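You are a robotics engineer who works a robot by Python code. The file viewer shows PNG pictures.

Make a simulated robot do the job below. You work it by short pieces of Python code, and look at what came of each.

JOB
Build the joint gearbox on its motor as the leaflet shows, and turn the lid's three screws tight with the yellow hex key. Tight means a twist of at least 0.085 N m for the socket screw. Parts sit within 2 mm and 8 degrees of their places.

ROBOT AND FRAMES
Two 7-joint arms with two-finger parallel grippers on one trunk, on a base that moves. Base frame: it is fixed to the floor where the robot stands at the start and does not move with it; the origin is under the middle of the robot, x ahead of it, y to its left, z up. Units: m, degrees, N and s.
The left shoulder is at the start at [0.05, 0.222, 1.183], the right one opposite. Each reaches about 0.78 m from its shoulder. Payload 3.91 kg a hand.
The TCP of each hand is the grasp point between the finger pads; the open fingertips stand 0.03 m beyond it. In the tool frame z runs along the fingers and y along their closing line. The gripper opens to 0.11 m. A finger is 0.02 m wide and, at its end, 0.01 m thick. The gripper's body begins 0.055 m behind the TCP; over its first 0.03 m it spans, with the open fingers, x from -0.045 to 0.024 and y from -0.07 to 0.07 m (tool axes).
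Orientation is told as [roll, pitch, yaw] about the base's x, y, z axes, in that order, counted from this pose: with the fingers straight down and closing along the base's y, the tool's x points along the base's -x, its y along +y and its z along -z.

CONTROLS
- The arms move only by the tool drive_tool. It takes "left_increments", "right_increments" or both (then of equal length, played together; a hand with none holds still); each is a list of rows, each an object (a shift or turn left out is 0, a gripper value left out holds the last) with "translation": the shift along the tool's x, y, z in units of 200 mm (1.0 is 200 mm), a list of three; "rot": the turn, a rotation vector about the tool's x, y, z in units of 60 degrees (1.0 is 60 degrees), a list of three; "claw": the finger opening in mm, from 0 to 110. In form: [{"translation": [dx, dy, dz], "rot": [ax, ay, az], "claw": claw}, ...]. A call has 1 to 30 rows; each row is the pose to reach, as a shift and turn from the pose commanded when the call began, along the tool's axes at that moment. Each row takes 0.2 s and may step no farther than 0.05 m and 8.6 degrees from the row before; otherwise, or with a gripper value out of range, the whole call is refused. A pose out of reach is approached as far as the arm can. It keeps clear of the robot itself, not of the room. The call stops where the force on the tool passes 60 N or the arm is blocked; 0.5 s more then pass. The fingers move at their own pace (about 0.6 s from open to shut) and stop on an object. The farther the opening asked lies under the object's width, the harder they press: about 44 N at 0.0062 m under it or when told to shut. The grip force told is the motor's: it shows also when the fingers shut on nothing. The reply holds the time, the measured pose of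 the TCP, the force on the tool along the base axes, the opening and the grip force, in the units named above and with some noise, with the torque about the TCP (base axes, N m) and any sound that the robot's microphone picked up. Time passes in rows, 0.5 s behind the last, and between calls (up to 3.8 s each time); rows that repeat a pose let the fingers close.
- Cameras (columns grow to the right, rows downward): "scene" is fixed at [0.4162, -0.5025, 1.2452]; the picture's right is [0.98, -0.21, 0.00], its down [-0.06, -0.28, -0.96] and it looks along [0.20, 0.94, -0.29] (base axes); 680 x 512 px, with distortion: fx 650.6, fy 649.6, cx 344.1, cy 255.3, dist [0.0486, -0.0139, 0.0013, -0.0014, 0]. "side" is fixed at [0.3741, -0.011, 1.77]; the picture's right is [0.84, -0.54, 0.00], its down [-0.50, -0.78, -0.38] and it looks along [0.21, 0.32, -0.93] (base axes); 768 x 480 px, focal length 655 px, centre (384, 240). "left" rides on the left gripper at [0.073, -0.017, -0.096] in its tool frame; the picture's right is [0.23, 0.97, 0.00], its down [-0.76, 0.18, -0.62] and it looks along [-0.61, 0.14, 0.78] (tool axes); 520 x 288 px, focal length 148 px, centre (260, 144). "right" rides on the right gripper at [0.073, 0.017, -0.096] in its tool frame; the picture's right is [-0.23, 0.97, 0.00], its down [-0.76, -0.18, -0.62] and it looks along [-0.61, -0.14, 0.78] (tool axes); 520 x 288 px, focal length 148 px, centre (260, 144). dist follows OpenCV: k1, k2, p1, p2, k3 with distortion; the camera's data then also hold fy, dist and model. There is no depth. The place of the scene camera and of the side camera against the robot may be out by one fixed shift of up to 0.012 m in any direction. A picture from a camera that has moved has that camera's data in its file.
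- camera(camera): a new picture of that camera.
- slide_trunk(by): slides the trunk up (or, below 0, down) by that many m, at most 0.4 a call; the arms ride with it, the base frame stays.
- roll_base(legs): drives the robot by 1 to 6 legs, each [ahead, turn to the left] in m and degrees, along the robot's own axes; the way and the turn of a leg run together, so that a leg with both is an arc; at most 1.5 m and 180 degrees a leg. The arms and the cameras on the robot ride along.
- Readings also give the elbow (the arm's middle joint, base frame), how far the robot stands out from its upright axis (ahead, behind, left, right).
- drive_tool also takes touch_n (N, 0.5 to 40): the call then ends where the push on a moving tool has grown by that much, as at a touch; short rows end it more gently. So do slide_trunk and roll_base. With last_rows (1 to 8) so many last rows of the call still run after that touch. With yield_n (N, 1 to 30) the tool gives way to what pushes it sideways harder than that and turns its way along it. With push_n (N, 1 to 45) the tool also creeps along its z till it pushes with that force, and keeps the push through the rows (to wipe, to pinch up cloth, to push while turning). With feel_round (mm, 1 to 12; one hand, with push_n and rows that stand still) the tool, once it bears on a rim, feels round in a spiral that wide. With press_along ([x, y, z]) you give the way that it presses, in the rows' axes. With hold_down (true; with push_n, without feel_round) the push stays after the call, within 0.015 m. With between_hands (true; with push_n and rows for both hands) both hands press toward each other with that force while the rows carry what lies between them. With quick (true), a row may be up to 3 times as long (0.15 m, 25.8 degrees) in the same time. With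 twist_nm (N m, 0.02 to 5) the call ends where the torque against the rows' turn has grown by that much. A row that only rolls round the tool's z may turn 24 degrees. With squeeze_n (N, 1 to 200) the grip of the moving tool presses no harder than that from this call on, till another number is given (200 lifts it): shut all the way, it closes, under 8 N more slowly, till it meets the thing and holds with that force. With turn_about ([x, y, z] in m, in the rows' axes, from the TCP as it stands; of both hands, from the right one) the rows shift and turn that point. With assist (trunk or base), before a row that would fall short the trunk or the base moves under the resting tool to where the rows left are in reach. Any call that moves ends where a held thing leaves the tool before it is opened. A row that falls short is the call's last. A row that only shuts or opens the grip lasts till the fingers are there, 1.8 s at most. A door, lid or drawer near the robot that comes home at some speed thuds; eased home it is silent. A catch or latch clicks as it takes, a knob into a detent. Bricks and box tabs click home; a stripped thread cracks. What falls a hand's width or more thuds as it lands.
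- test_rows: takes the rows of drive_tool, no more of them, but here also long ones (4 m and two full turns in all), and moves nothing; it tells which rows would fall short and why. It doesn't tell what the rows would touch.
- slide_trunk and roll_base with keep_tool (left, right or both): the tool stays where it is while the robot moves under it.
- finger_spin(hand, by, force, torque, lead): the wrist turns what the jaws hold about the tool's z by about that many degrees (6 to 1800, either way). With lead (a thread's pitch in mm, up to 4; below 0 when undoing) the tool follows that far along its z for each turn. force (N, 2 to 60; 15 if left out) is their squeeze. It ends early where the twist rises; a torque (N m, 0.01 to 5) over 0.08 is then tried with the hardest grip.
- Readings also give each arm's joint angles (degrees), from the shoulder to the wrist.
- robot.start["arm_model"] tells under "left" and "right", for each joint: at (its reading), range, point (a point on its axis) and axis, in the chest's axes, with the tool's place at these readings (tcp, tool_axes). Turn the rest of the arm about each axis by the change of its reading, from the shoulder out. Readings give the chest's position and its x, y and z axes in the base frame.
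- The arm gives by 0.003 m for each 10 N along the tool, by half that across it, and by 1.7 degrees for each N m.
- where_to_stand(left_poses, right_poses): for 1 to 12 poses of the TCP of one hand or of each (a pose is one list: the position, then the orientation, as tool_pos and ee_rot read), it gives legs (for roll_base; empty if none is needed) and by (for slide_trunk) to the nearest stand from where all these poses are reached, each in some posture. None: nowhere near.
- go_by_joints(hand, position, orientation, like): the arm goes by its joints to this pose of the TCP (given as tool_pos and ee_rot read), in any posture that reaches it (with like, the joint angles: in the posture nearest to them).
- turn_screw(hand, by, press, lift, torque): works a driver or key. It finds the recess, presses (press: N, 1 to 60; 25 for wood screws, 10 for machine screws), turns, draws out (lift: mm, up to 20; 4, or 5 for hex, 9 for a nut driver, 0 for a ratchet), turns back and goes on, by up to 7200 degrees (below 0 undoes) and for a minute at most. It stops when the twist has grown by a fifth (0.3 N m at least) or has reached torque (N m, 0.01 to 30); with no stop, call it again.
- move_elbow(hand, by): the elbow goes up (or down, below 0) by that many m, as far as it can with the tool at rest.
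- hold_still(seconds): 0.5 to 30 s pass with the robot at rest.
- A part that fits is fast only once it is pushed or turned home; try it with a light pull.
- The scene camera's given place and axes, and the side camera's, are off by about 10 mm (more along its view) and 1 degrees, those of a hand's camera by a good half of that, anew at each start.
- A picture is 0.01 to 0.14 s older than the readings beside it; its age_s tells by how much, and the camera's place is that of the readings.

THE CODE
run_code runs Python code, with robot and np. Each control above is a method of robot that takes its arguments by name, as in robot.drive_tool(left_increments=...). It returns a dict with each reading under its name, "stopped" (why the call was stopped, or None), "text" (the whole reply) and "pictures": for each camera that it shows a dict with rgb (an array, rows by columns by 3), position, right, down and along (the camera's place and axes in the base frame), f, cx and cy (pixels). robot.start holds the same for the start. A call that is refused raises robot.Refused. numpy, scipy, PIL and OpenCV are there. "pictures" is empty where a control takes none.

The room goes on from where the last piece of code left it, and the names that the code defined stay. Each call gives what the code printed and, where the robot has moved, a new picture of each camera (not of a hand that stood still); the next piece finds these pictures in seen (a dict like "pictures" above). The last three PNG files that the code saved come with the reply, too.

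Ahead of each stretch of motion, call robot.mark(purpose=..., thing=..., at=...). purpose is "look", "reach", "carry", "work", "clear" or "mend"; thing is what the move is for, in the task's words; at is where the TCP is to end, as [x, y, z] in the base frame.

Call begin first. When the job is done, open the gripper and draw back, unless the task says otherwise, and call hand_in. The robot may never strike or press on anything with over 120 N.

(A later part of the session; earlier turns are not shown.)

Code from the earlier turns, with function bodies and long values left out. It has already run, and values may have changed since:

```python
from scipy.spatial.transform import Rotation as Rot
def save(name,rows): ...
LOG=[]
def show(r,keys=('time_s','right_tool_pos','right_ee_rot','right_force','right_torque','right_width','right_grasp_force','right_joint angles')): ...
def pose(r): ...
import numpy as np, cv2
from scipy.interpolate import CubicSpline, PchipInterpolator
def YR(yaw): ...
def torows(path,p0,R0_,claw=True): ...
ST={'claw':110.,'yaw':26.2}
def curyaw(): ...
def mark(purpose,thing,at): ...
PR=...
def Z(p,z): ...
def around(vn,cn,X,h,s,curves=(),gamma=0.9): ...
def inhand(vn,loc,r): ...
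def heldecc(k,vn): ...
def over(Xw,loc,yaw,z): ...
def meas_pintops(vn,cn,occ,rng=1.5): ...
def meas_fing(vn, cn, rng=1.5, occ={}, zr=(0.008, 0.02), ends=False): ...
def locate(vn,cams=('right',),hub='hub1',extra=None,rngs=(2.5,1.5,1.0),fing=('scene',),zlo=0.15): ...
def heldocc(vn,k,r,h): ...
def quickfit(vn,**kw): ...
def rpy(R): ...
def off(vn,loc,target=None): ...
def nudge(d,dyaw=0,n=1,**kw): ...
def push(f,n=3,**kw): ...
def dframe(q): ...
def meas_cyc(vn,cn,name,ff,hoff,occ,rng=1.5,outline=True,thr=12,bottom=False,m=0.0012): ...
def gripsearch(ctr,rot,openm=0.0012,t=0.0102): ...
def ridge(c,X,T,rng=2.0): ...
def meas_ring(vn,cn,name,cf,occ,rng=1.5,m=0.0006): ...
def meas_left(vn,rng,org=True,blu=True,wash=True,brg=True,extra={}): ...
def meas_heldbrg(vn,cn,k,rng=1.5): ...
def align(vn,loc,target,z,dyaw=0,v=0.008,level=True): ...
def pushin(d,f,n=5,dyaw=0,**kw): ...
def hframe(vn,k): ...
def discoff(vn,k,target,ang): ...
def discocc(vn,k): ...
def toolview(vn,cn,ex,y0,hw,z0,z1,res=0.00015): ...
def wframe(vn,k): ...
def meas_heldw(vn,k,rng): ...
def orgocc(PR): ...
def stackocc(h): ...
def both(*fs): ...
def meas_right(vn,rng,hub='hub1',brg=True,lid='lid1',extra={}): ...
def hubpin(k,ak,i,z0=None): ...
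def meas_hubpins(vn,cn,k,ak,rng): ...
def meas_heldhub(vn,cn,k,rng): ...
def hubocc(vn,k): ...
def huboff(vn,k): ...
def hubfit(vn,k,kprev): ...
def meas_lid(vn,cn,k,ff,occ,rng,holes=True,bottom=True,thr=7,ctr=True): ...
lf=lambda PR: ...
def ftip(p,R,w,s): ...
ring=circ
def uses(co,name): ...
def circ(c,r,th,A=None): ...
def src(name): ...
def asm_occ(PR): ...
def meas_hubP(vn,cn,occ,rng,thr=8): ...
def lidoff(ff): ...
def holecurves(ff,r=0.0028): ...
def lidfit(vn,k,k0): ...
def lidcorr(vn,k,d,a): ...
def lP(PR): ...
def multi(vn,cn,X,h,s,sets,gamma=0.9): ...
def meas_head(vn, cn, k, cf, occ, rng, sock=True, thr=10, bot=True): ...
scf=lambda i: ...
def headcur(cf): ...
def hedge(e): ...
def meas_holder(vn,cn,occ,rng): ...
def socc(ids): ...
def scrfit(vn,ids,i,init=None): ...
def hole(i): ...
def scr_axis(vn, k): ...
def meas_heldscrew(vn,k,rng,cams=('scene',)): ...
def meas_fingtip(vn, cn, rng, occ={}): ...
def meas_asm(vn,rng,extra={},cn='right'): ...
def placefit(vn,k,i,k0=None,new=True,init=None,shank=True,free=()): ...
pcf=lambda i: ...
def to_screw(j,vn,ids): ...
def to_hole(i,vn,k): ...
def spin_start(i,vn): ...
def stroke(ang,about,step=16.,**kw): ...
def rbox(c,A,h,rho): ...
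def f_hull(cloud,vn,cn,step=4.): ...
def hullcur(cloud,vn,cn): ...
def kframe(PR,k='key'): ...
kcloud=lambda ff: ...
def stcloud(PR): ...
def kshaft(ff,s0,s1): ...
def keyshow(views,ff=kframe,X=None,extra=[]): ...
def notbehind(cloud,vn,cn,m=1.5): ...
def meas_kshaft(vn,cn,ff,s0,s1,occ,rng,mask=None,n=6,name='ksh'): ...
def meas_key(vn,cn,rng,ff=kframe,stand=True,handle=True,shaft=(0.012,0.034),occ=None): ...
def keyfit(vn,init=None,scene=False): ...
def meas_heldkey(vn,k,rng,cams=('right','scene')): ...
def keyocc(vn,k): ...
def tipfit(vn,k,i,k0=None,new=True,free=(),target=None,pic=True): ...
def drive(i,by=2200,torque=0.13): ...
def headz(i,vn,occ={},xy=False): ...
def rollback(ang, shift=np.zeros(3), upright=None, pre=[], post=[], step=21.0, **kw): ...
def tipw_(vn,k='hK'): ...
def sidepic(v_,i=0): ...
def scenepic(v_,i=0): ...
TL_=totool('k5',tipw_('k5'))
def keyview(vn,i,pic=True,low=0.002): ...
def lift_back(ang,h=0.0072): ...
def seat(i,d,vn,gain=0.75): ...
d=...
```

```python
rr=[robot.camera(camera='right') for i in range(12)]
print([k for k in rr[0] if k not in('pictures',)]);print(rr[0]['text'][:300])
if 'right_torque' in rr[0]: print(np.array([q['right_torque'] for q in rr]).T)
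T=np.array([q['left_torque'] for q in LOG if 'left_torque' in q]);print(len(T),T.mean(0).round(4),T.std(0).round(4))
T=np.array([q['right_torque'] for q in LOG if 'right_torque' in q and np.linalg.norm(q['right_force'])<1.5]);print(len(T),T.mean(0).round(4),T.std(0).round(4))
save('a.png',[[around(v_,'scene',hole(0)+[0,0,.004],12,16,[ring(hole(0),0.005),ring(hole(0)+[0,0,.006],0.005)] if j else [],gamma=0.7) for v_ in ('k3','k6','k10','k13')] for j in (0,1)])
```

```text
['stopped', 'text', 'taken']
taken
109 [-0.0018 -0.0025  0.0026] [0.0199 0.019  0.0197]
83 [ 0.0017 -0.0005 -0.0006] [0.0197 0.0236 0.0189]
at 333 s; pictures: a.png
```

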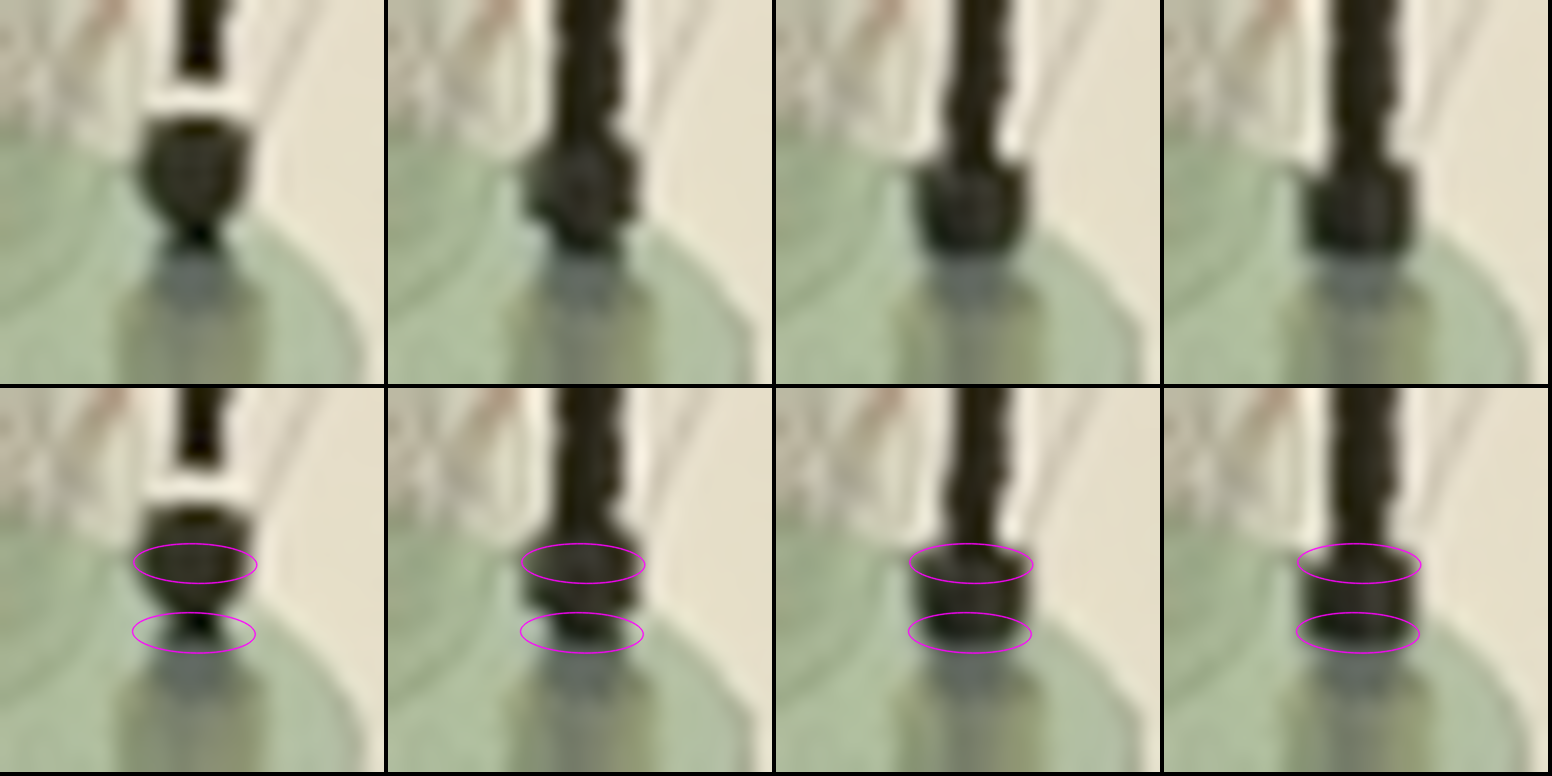

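```python
r=stroke(5,TL_,step=1.,push_n=8,twist_nm=0.16)
```

```text
None | time_s=334.4 tool_pos=[0.6439, 0.2774, 1.0447] ee_rot=[-0.1, 0.0, 177.9] force=[0.4, -0.5, 8.6] torque=[-0.05, 0.04, 0.09] width=0.015 grasp_force=43.9 joint angles=[85.0, 34.5, -72.1, 89.1, -94.5, 104.9, 81.6]
    ["right joints allow a turn about the tool's z of: [90.0, -250.0]"]
yaw -182.1
at 334 s; pictures: scene, right, side
```

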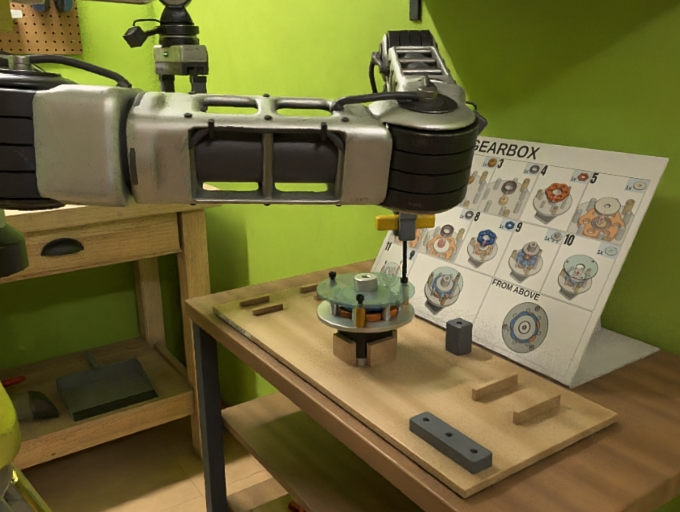

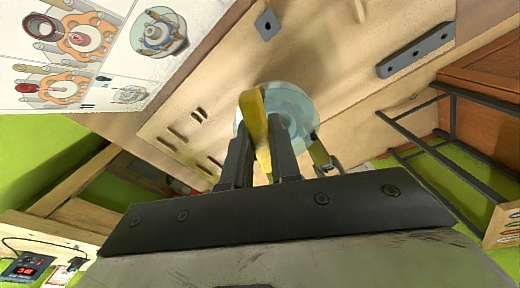

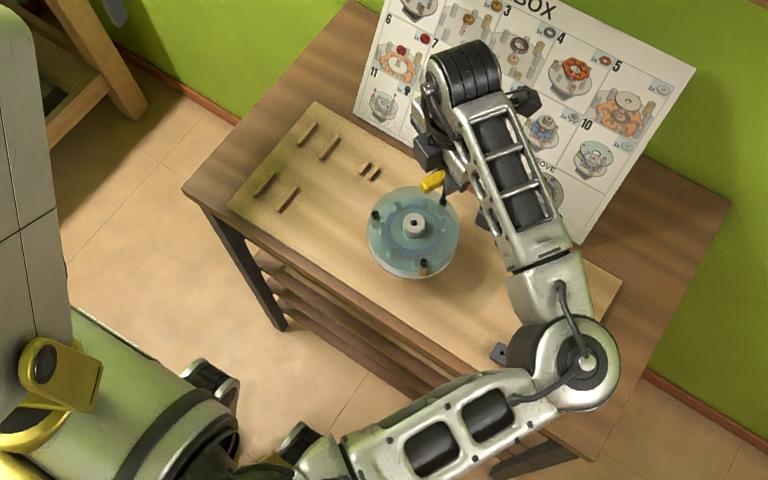

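```python
r=stroke(4,TL_,step=1.,push_n=8,twist_nm=0.09)
```

```text
None | time_s=336.2 tool_pos=[0.6439, 0.277, 1.0447] ee_rot=[-0.4, 0.0, 174.0] force=[0.4, 0.1, 9.7] torque=[-0.11, 0.06, 0.12] width=0.015 grasp_force=44.2 joint angles=[84.8, 34.7, -71.9, 89.3, -94.5, 104.7, 85.6]
    ["right joints allow a turn about the tool's z of: [80.0, -250.0]"]
yaw -186.0
at 336 s; pictures: scene, right, side
```

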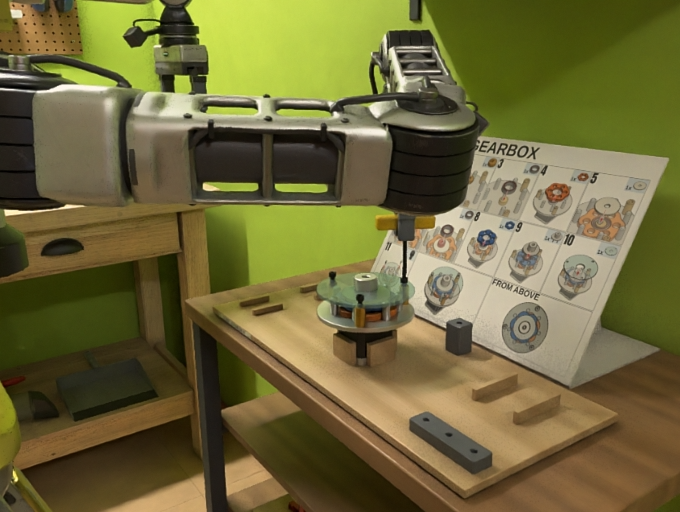

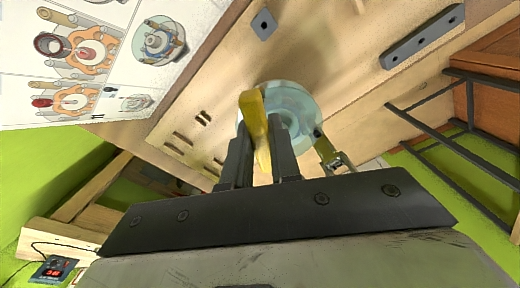

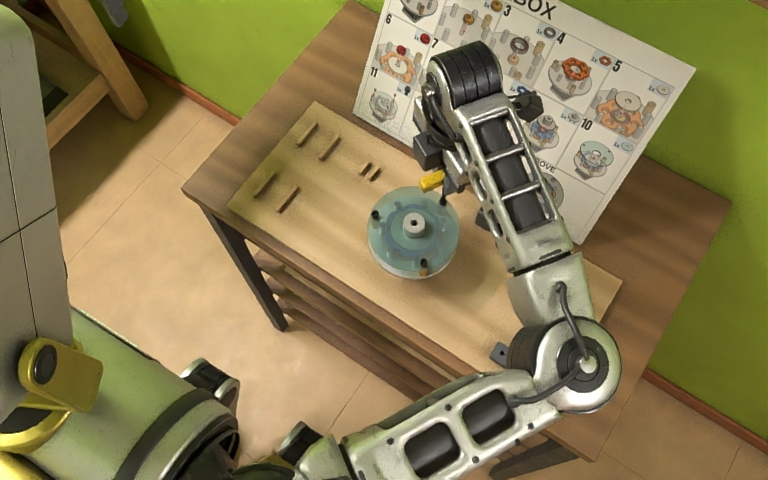

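```python
r=stroke(7,TL_,step=1.4,push_n=8,twist_nm=0.09)
```

```text
None | time_s=337.7 tool_pos=[0.6444, 0.2772, 1.0447] ee_rot=[-0.3, -0.5, 167.0] force=[-0.7, -0.5, 7.6] torque=[-0.02, 0.01, 0.12] width=0.015 grasp_force=43.8 joint angles=[84.7, 34.5, -71.7, 88.9, -94.4, 104.9, 92.3]
    ["right joints allow a turn about the tool's z of: [80.0, -260.0]"]
yaw -193.00261798457225
at 338 s; pictures: scene, right, side
```

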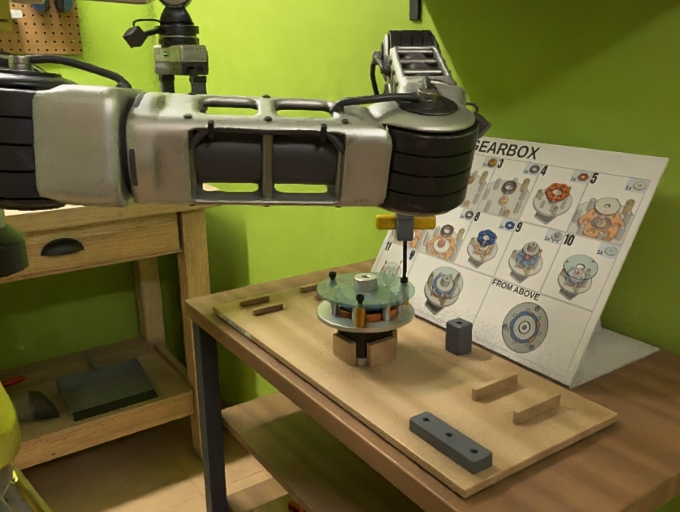

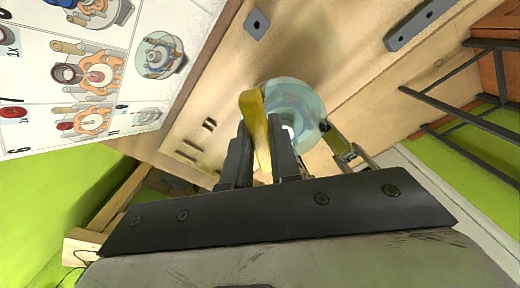

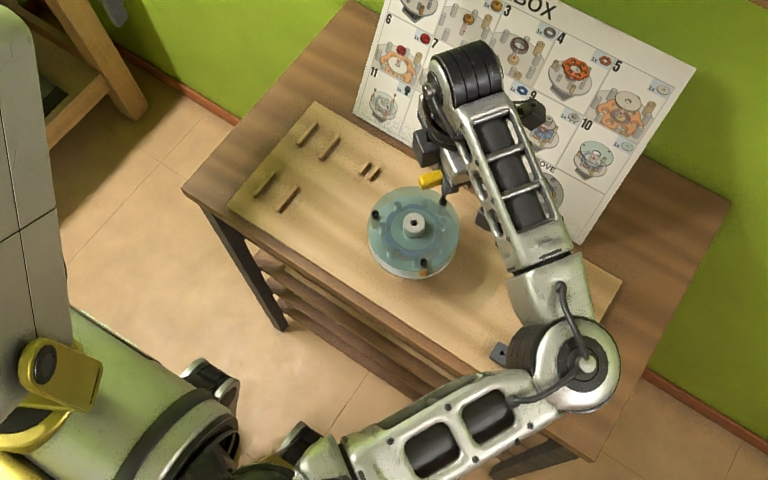

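```python
def twist(n=6):
    T=[]
    for i in range(n):
        q=robot.hold_still(seconds=0.5);LOG.append(q);T.append(q['right_torque'][2])
    print('twist',T,'mean',np.mean(T).round(3),'force',q.get('right_mean force'),[l for l in q['text'].split('\n') if 'sound' in l or 'heard' in l]);return np.mean(T)
twist(6)
```

```text
twist [0.09, 0.13, 0.07, 0.04, 0.04, 0.05] mean 0.07 force [-0.54, -0.59, 7.92] []
at 341 s; pictures: scene, side
```

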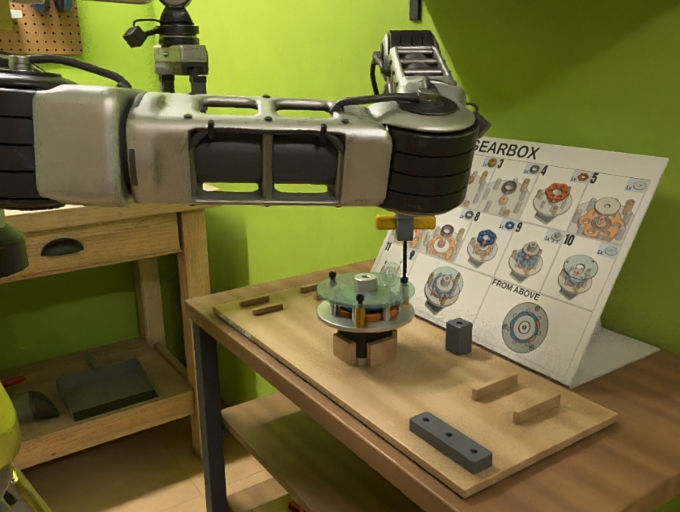

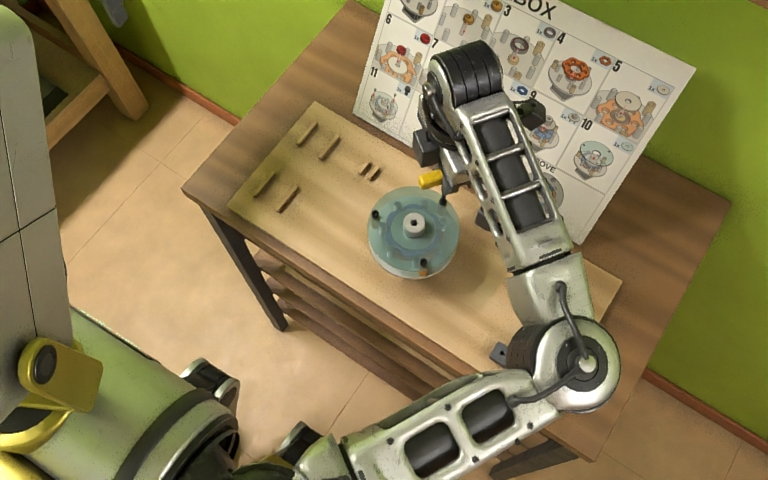

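```python
r=stroke(30,TL_,step=2.,push_n=8,twist_nm=0.11)
d=keyview('k14',0)
```

```text
stopped in row 8 (right hand): the torque grew by the amount asked; the commanded pose is now the measured one | time_s=344.6 tool_pos=[0.6442, 0.2775, 1.0447] ee_rot=[-0.3, -0.2, 152.8] force=[0.9, 0.0, 0.3] torque=[-0.04, -0.04, 0.04] width=0.015 grasp_force=43.6 joint angles=[84.4, 34.5, -71.3, 89.3, -94.8, 105.1, 106.8]
    ["right joints allow a turn about the tool's z of: [60.0, -270.0]", 'stopped in row 8 (right hand): the torque grew by the amount asked; the commanded pose is now the measured one']
yaw -207.20104720499435
k14 tip-head [ 0.07 -0.34 -3.47] tip above lid 3.59 lean [-0.41 -0.36]
at 345 s; pictures: scene, right, side, a.png
```

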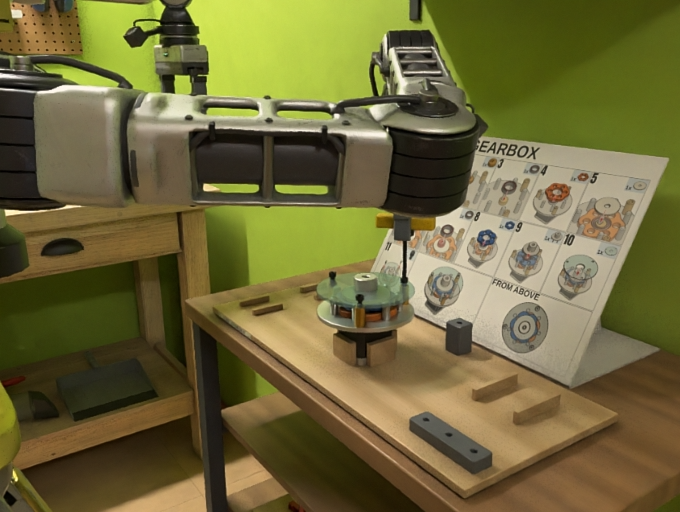

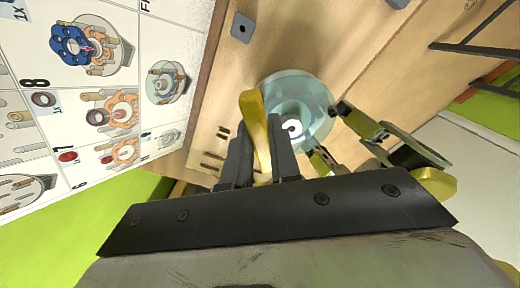

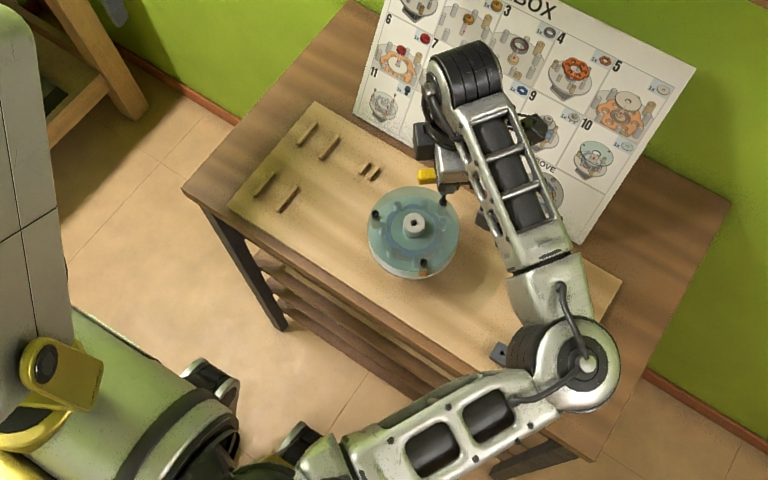

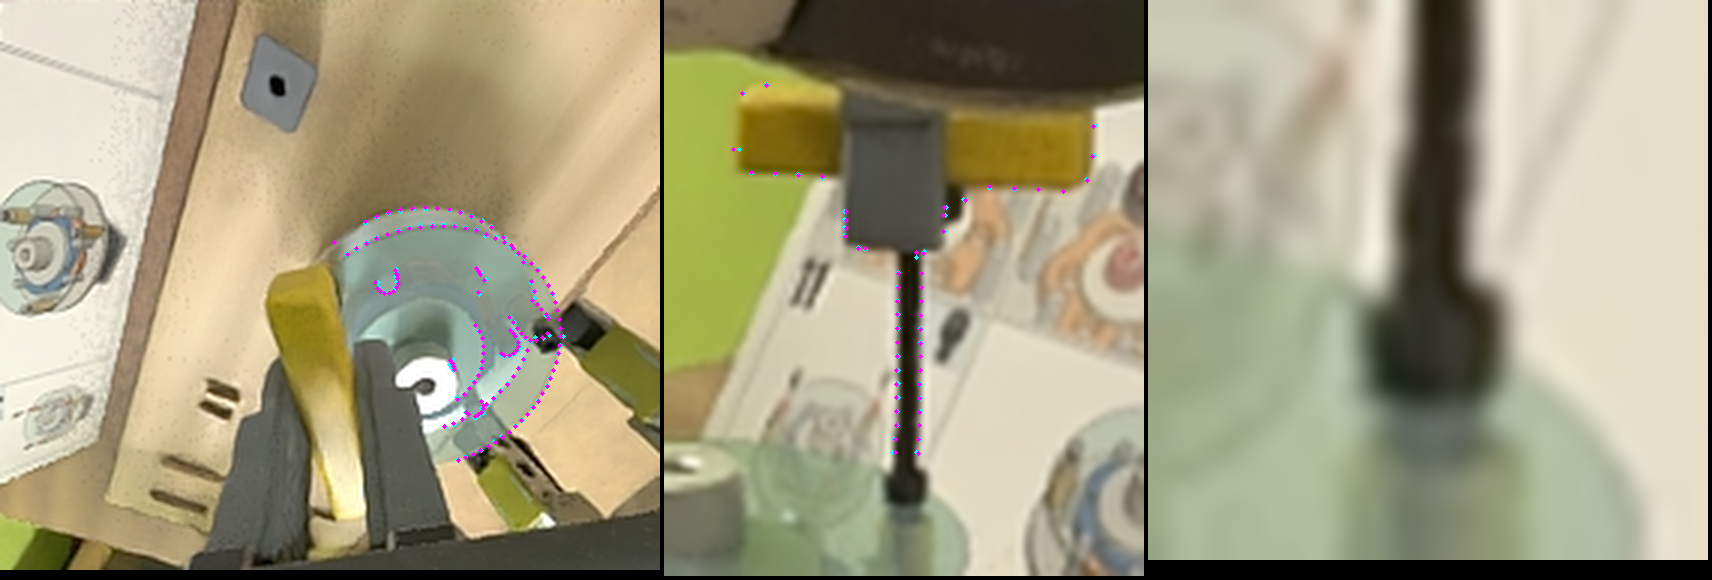

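```python
def transfer(tip1,yaw1,zc,out=0.007,n=15,end_up=True):
    p,R=pose(LOG[-1]);y0=curyaw();j0=LOG[-1]['right_joint angles'][6];t0=p+R@TL_
    rot0=Rot.from_matrix(R@YR(y0).T).as_rotvec()
    D=tip1-t0;K=np.array([np.r_[t0+[0,0,out],y0,1],np.r_[Z(t0+D*0.15,zc-0.001),y0+(yaw1-y0)*.2,.8],np.r_[Z(t0+D*0.55,zc),y0+(yaw1-y0)*.55,.45],np.r_[Z(t0+D*0.95,max(zc-0.002,tip1[2])),y0+(yaw1-y0)*.88,.1],np.r_[tip1,yaw1,0]])
    f=PchipInterpolator([0,.2,.55,.88,1],K);sp=np.ones(n);sp[0]=sp[-1]=0.4;sp[-2]=0.75
    Q=np.vstack([np.r_[t0+[0,0,out*0.5],y0,1],K[0],f(np.cumsum(sp)/sp.sum())])
    path=[]
    for q in Q:
        Rq=Rot.from_rotvec(rot0*q[4]).as_matrix()@YR(q[3]);path.append((q[:3]-Rq@TL_,Rq,None))
    r=robot.drive_tool(right_increments=torows(path,p,R,False),quick=bool(abs(np.diff(Q[:,3])).max()>8));LOG.append(r)
    ST['yaw']=yaw1;show(r);print('yaw',curyaw());return r
tip1=PR['P1']+[0,0,0.0045]
mark('carry','hex key',tip1-YR(70)@TL_)
r=transfer(tip1,70,0.976)
d=keyview('m1',1)
```

```text
None | time_s=348.6 tool_pos=[0.5541, 0.311, 1.0547] ee_rot=[-0.1, 0.1, 70.0] force=[0.1, 0.1, 0.5] torque=[0.01, -0.01, 0.0] width=0.015 grasp_force=43.7 joint angles=[90.9, 30.3, -78.4, 101.7, -86.6, 101.7, -151.9]
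    ["right joints allow a turn about the tool's z of: [320.0, -20.0]"]
yaw 70.00017453301382
m1 tip-head [-0.95 -0.77  4.2 ] tip above lid 13.4 lean [0.25 0.44]
at 349 s; pictures: scene, right, side, a.png
```

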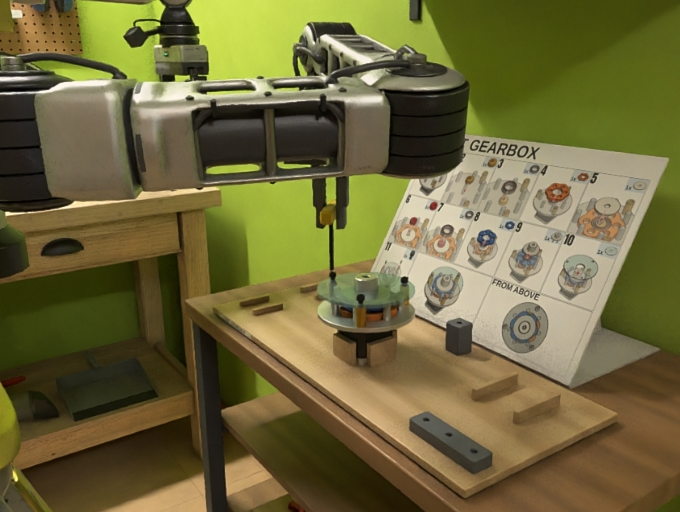

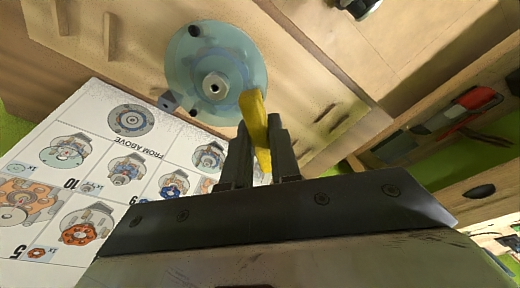

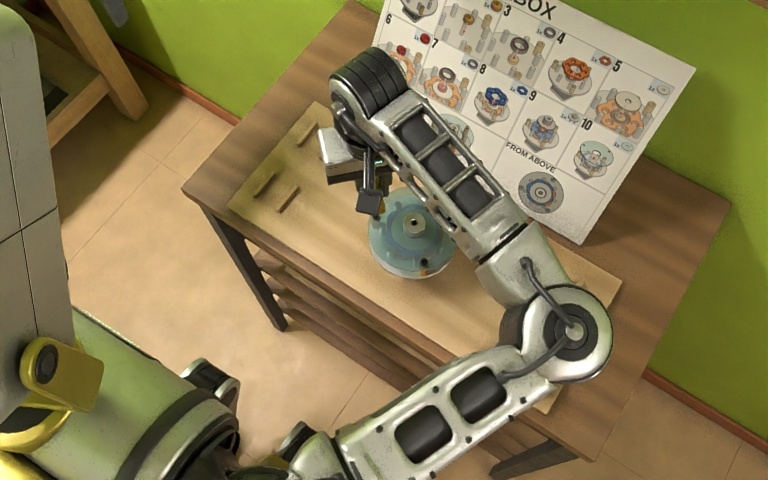

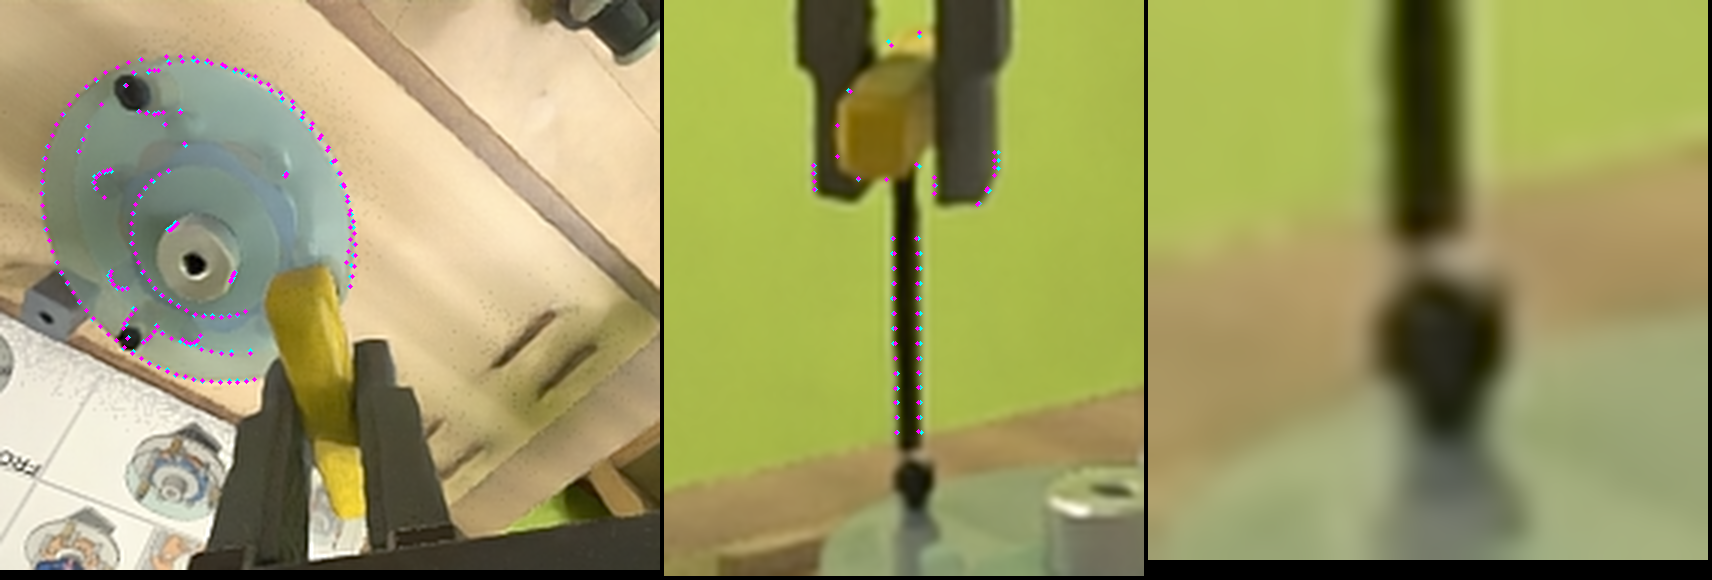

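```python
mark('work','screw',pose(LOG[-1])[0]-[0,0,0.01])
d=seat(1,d,'m2',0.8)
```

```text
None | time_s=350.1 tool_pos=[0.5569, 0.3088, 1.0473] ee_rot=[0.2, 0.0, 69.8] force=[0.1, -0.7, 6.7] torque=[-0.06, 0.03, -0.02] width=0.015 grasp_force=44.4 joint angles=[90.2, 30.4, -78.8, 101.7, -87.4, 101.0, -152.0]
    ["right joints allow a turn about the tool's z of: [320.0, -20.0]"]
m2 tip-head [ 0.61 -0.3  -2.42] tip above lid 6.78 lean [0.23 0.42]
at 350 s; pictures: scene, right, side, a.png
```

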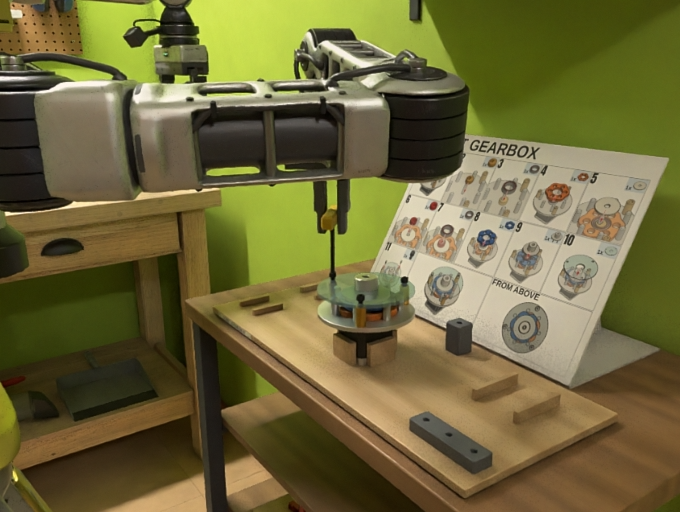

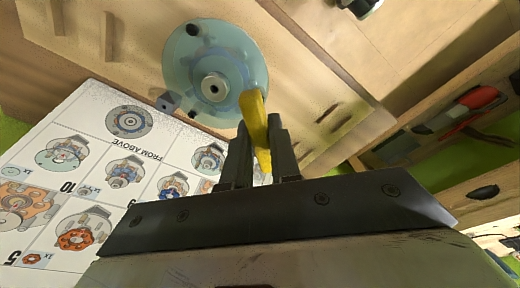

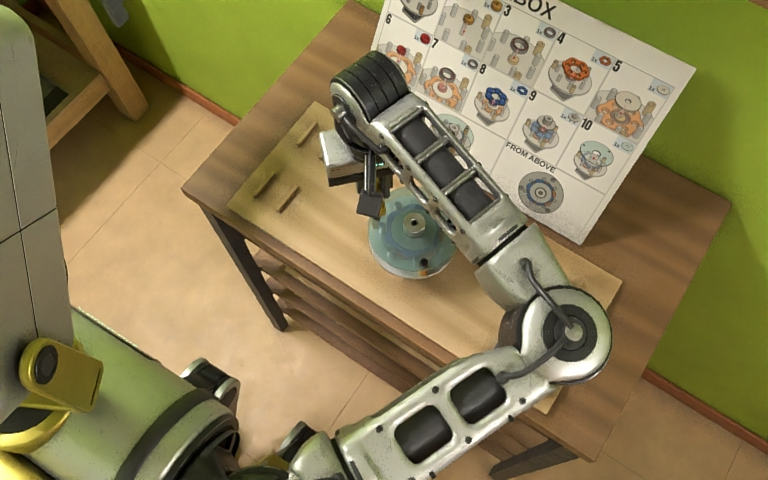

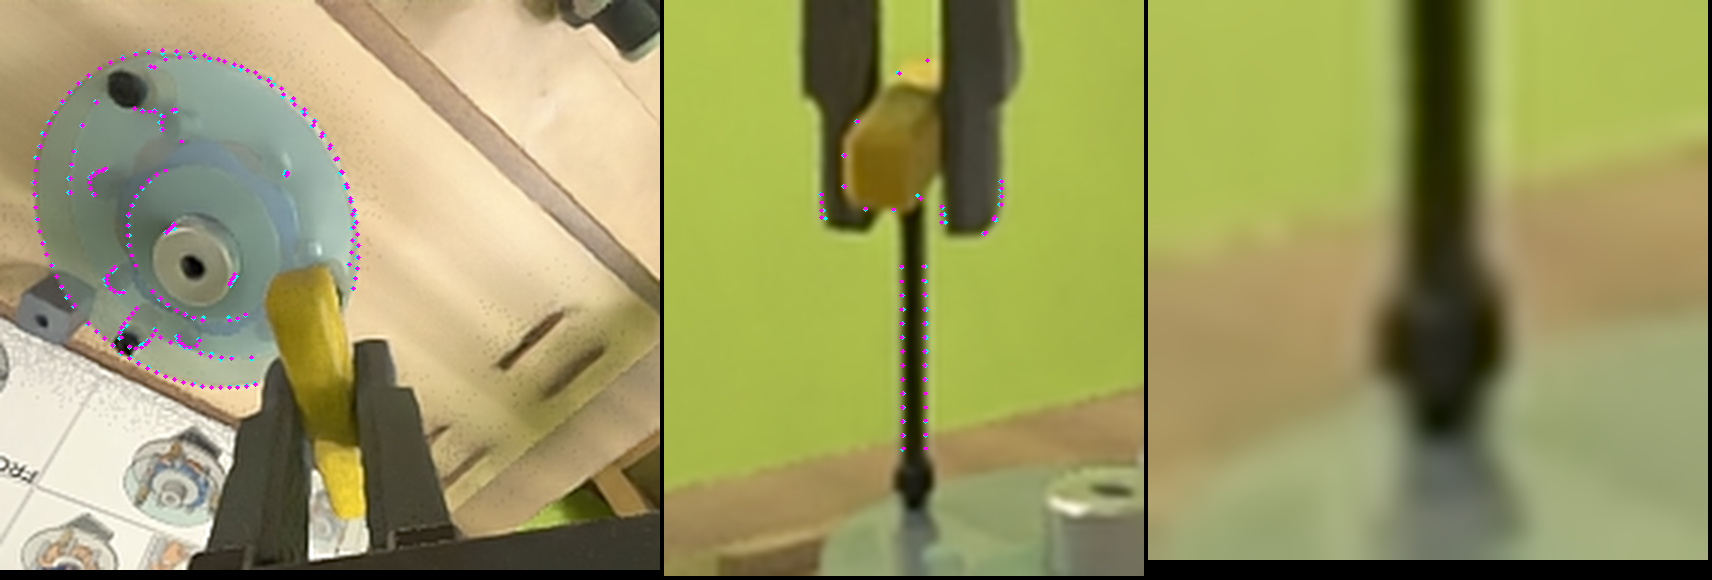

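```python
def insock(i,vn):
    # key seated: take the head's place from the tip
    t=tipw_(vn);k='P%d'%i;PR[k][:2]=0.5*PR[k][:2]+0.5*t[:2];PR[k][2]=t[2]+0.003
def reseat(i,tag):
    lift_back(302,0.0076);d=keyview(tag+'a',i,pic=False)
    assert np.hypot(d[0],d[1])<0.0025 and d[2]>0.0006
    d=seat(i,d,tag+'b');return d
insock(1,'m2')
for s_ in range(3):
    r=stroke(302,TL_,step=16.,push_n=6,twist_nm=0.1)
    d=keyview('m%dc'%(s_+3),1);insock(1,'m%dc'%(s_+3))
    if r['stopped'] or d[2]>-0.0033: print('check');break
    d=reseat(1,'m%d'%(s_+4))
    if d[2]>-0.0022: print('not seated');break
```

```text
None | time_s=354.4 tool_pos=[0.556, 0.31, 1.0467] ee_rot=[0.0, -0.4, 128.0] force=[0.0, -0.2, 3.2] torque=[-0.01, 0.04, 0.02] width=0.015 grasp_force=44.4 joint angles=[91.4, 30.9, -80.5, 102.1, -86.4, 99.5, 149.9]
    ["right joints allow a turn about the tool's z of: [20.0, -320.0]"]
yaw -232.0
m3c tip-head [ 0.2  -0.46 -3.42] tip above lid 6.36 lean [ 0.02 -0.03]
None | time_s=358.1 tool_pos=[0.5573, 0.3118, 1.0528] ee_rot=[0.0, 0.0, 70.0] force=[0.4, 0.2, -0.8] torque=[0.01, 0.01, -0.01] width=0.015 grasp_force=44.0 joint angles=[90.9, 30.1, -78.9, 101.5, -86.9, 101.3, -152.0]
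    ["right joints allow a turn about the tool's z of: [320.0, -20.0]"]
yaw 70.0
m4a tip-head [-0.6   0.54  1.71] tip above lid 11.07 lean [0.17 0.61]
None | time_s=359.4 tool_pos=[0.5569, 0.3114, 1.047] ee_rot=[0.0, 0.0, 69.9] force=[-0.3, -0.8, 7.0] torque=[-0.1, 0.05, 0.02] width=0.015 grasp_force=43.7 joint angles=[90.3, 30.3, -79.2, 101.7, -87.5, 100.7, -152.1]
    ["right joints allow a turn about the tool's z of: [320.0, -20.0]"]
m4b tip-head [ 0.3   0.21 -3.36] tip above lid 6.0 lean [0.13 0.43]
None | time_s=363.7 tool_pos=[0.555, 0.3103, 1.0456] ee_rot=[-0.1, 0.1, 128.0] force=[-0.7, -0.7, 6.4] torque=[-0.07, 0.02, 0.02] width=0.015 grasp_force=44.0 joint angles=[91.6, 30.7, -80.9, 102.3, -86.7, 99.3, 150.1]
    ["right joints allow a turn about the tool's z of: [20.0, -320.0]"]
yaw -231.99982546698618
m4c tip-head [ 0.17 -0.26 -3.89] tip above lid 5.47 lean [-0.45  0.19]
None | time_s=367.2 tool_pos=[0.5579, 0.3114, 1.0507] ee_rot=[0.2, 0.2, 69.8] force=[0.6, 0.0, 0.6] torque=[-0.03, 0.0, 0.01] width=0.015 grasp_force=44.1 joint angles=[89.4, 30.3, -77.9, 101.6, -87.9, 101.7, -152.2]
    ["right joints allow a turn about the tool's z of: [320.0, -20.0]"]
yaw 69.79930186688148
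m5a tip-head [0.21 0.02 1.4 ] tip above lid 9.87 lean [0.46 0.53]
None | time_s=368.4 tool_pos=[0.5568, 0.3109, 1.0454] ee_rot=[0.2, 0.1, 69.7] force=[-0.5, -0.4, 7.5] torque=[-0.04, 0.03, -0.01] width=0.015 grasp_force=43.4 joint angles=[88.9, 30.4, -78.3, 101.8, -88.5, 101.1, -152.0]
    ["right joints allow a turn about the tool's z of: [320.0, -20.0]"]
m5b tip-head [ 0.25  0.07 -3.5 ] tip above lid 4.97 lean [0.3  0.49]
None | time_s=372.7 tool_pos=[0.5549, 0.3107, 1.0457] ee_rot=[0.0, 0.0, 127.7] force=[-0.4, 0.1, 4.9] torque=[-0.03, -0.01, 0.02] width=0.015 grasp_force=43.8 joint angles=[88.9, 30.4, -78.4, 102.3, -88.5, 101.0, 150.3]
    ["right joints allow a turn about the tool's z of: [20.0, -320.0]"]
yaw -232.3
m5c tip-head [ 0.06 -0.05 -3.84] tip above lid 4.63 lean [-0.11  0.25]
None | time_s=376.3 tool_pos=[0.5587, 0.3112, 1.0504] ee_rot=[0.2, 0.1, 69.9] force=[-0.5, 0.4, -1.5] torque=[-0.03, 0.01, -0.02] width=0.015 grasp_force=43.8 joint angles=[90.9, 30.5, -79.2, 101.5, -86.7, 100.8, -152.3]
    ["right joints allow a turn about the tool's z of: [320.0, -20.0]"]
yaw 69.89965093290905
m6a tip-head [0.67 0.01 1.47] tip above lid 9.11 lean [0.37 0.43]
None | time_s=377.5 tool_pos=[0.5568, 0.3111, 1.0448] ee_rot=[0.1, -0.1, 69.8] force=[0.8, 0.6, 7.0] torque=[-0.01, 0.02, -0.04] width=0.015 grasp_force=44.2 joint angles=[90.4, 30.5, -79.5, 101.8, -87.3, 100.3, -152.1]
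    ["right joints allow a turn about the tool's z of: [320.0, -20.0]"]
m6b tip-head [ 0.23  0.28 -3.39] tip above lid 4.24 lean [0.27 0.33]
at 378 s; pictures: scene, side, a.png
```

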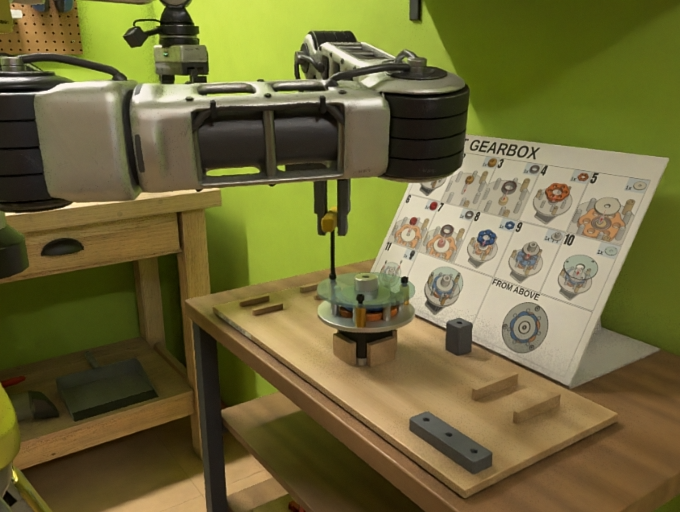

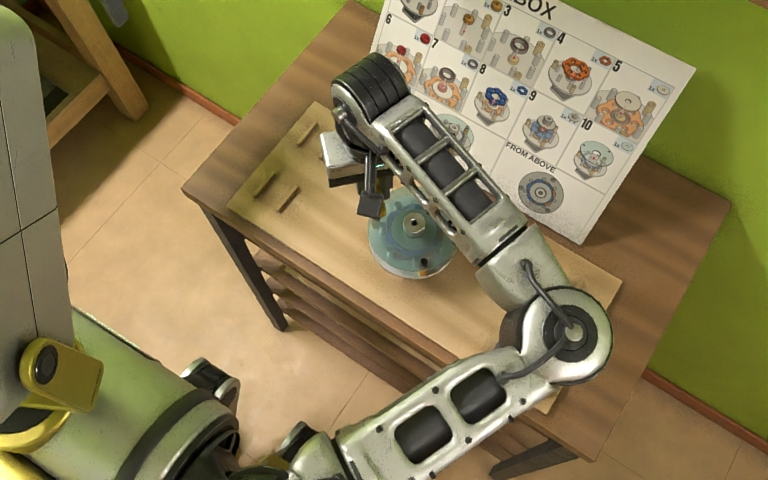

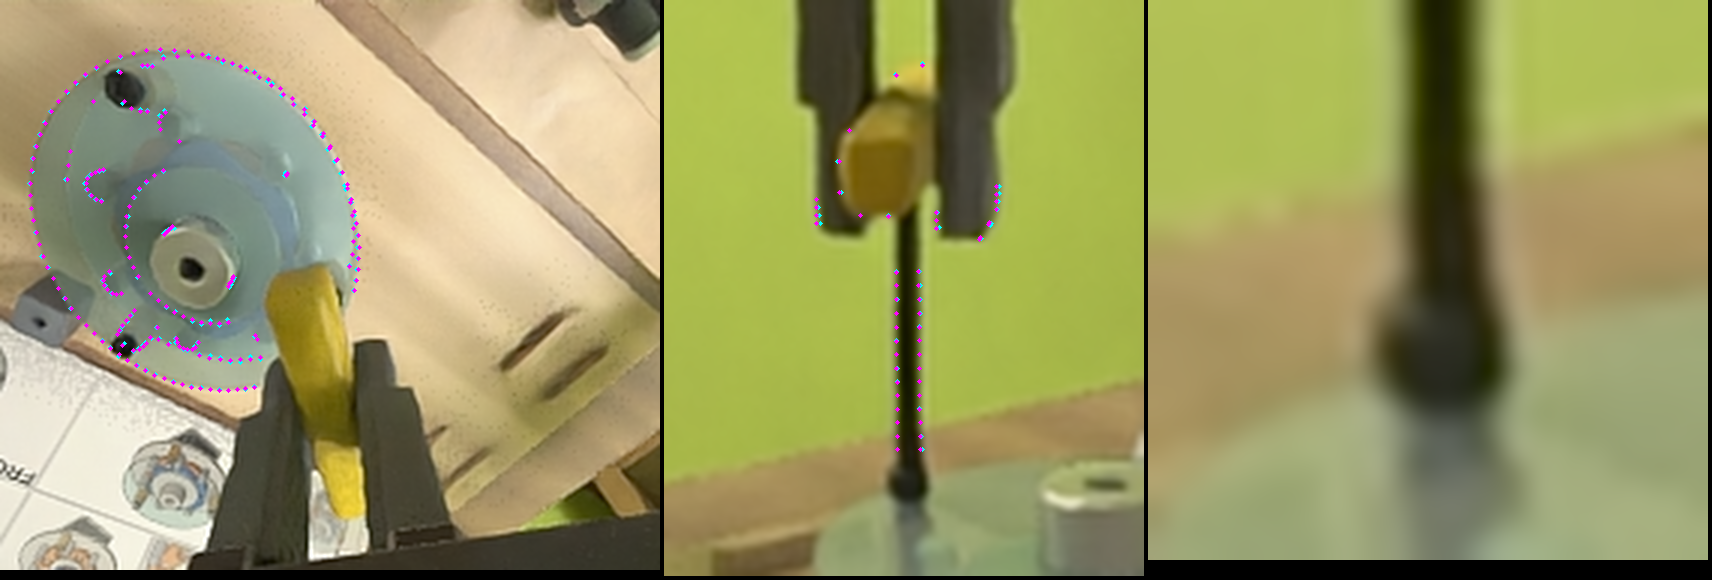

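```python
r=stroke(308,TL_,step=10.3,push_n=8,twist_nm=0.13)
d=keyview('m7',1)
```

```text
None | time_s=384.0 tool_pos=[0.5555, 0.3111, 1.044] ee_rot=[0.2, -0.2, 122.0] force=[-1.3, 0.4, 7.8] torque=[-0.02, 0.08, 0.05] width=0.015 grasp_force=44.0 joint angles=[91.5, 30.7, -81.1, 101.8, -86.4, 99.2, 155.6]
    ["right joints allow a turn about the tool's z of: [10.0, -320.0]"]
yaw -237.9993018668815
m7 tip-head [ 0.09  0.29 -3.95] tip above lid 3.69 lean [0.07 0.3 ]
at 384 s; pictures: scene, right, side, a.png
```

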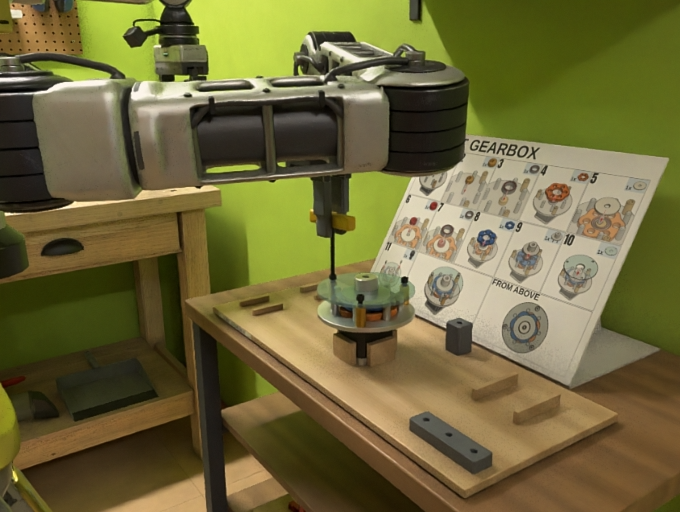

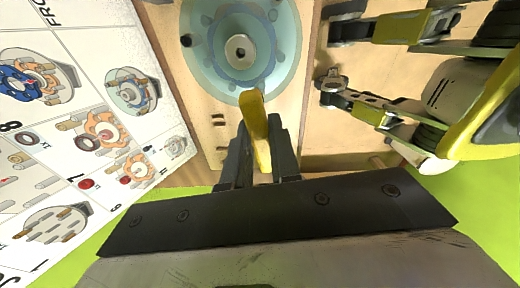

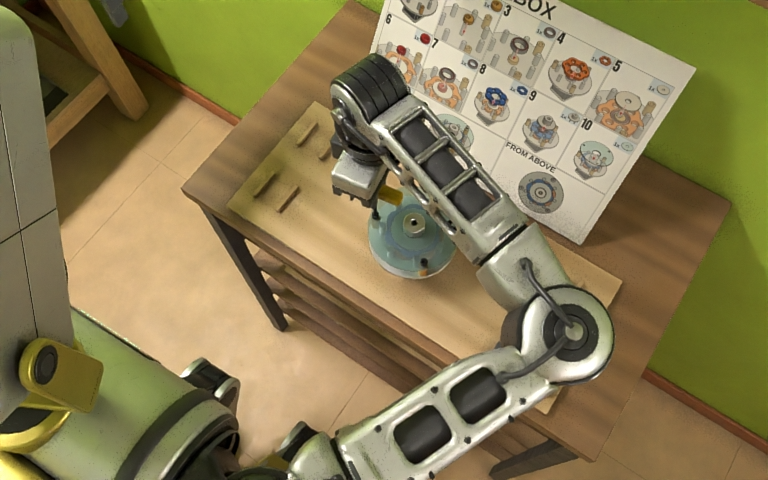

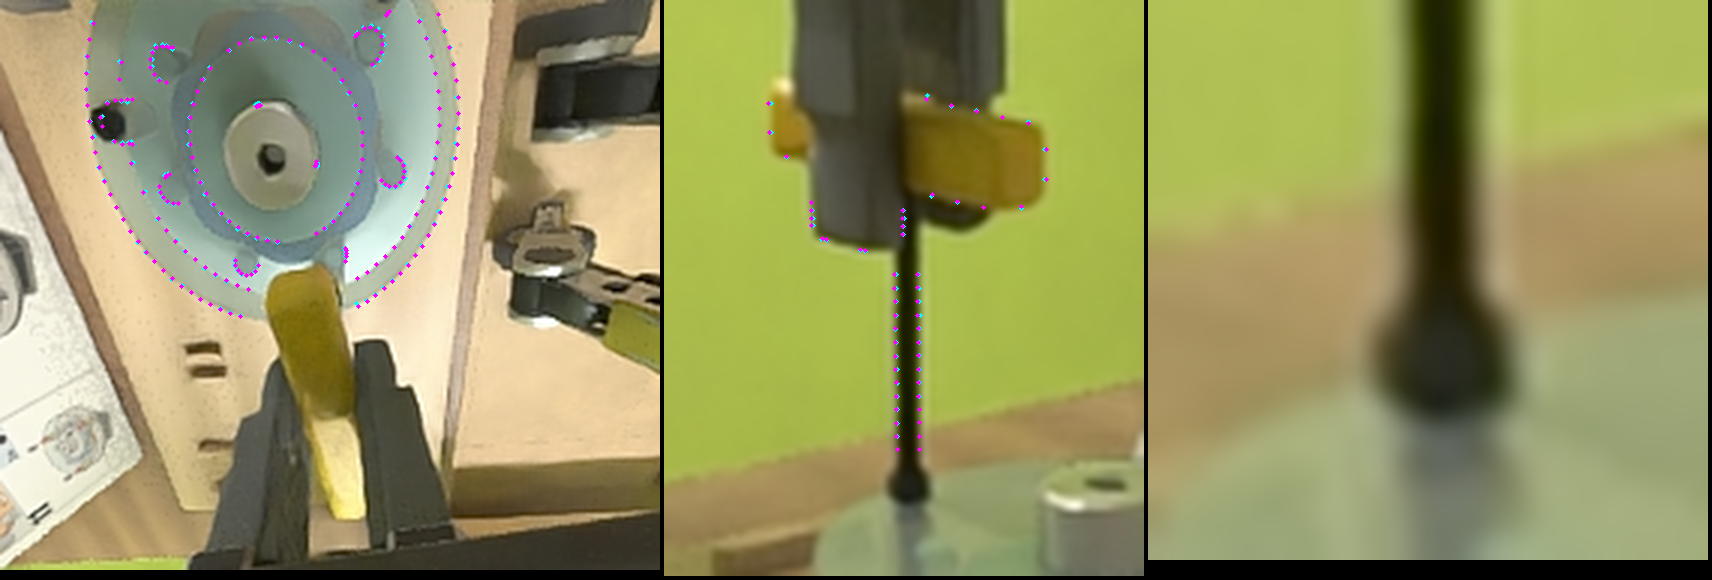

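```python
insock(1,'m7')
lift_back(183,0.0082);d=keyview('m8a',1,pic=False)
assert np.hypot(d[0],d[1])<0.0025 and d[2]>0.0006
d=seat(1,d,'m8b')
if d[2]<-0.0022:
    r=stroke(180,TL_,step=6.,push_n=8,twist_nm=0.13)
    d=keyview('m8c',1)
```

```text
None | time_s=386.6 tool_pos=[0.5581, 0.3086, 1.0485] ee_rot=[-0.2, 0.2, -55.2] force=[-0.2, -0.7, -0.8] torque=[-0.02, 0.02, 0.02] width=0.015 grasp_force=43.8 joint angles=[89.4, 30.9, -77.8, 102.1, -87.8, 101.6, -27.2]
    ["right joints allow a turn about the tool's z of: [200.0, -140.0]"]
yaw -55.19930186688148
m8a tip-head [ 0.37 -0.32  1.01] tip above lid 7.69 lean [ 0.77 -0.33]
None | time_s=387.7 tool_pos=[0.5581, 0.3095, 1.0439] ee_rot=[-0.1, 0.2, -55.3] force=[1.1, -1.3, 7.2] torque=[-0.05, 0.01, -0.03] width=0.015 grasp_force=43.6 joint angles=[88.9, 30.9, -78.1, 102.3, -88.4, 101.1, -27.0]
    ["right joints allow a turn about the tool's z of: [200.0, -140.0]"]
m8b tip-head [-0.08 -0.05 -3.12] tip above lid 3.57 lean [ 0.67 -0.34]
stopped in row 23 (right hand): the torque grew by the amount asked; the commanded pose is now the measured one | time_s=394.3 tool_pos=[0.5557, 0.3091, 1.0436] ee_rot=[-0.4, -0.1, 174.9] force=[0.3, -1.0, 0.7] torque=[0.03, 0.06, 0.01] width=0.015 grasp_force=44.4 joint angles=[88.9, 30.8, -78.0, 102.8, -88.4, 101.1, 103.3]
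    ["right joints allow a turn about the tool's z of: [70.0, -270.0]", 'stopped in row 23 (right hand): the torque grew by the amount asked; the commanded pose is now the measured one']
yaw -185.10069814268857
m8c tip-head [ 0.13 -0.04 -3.07] tip above lid 3.62 lean [-0.38 -0.64]
at 394 s; pictures: scene, right, side, a.png
```

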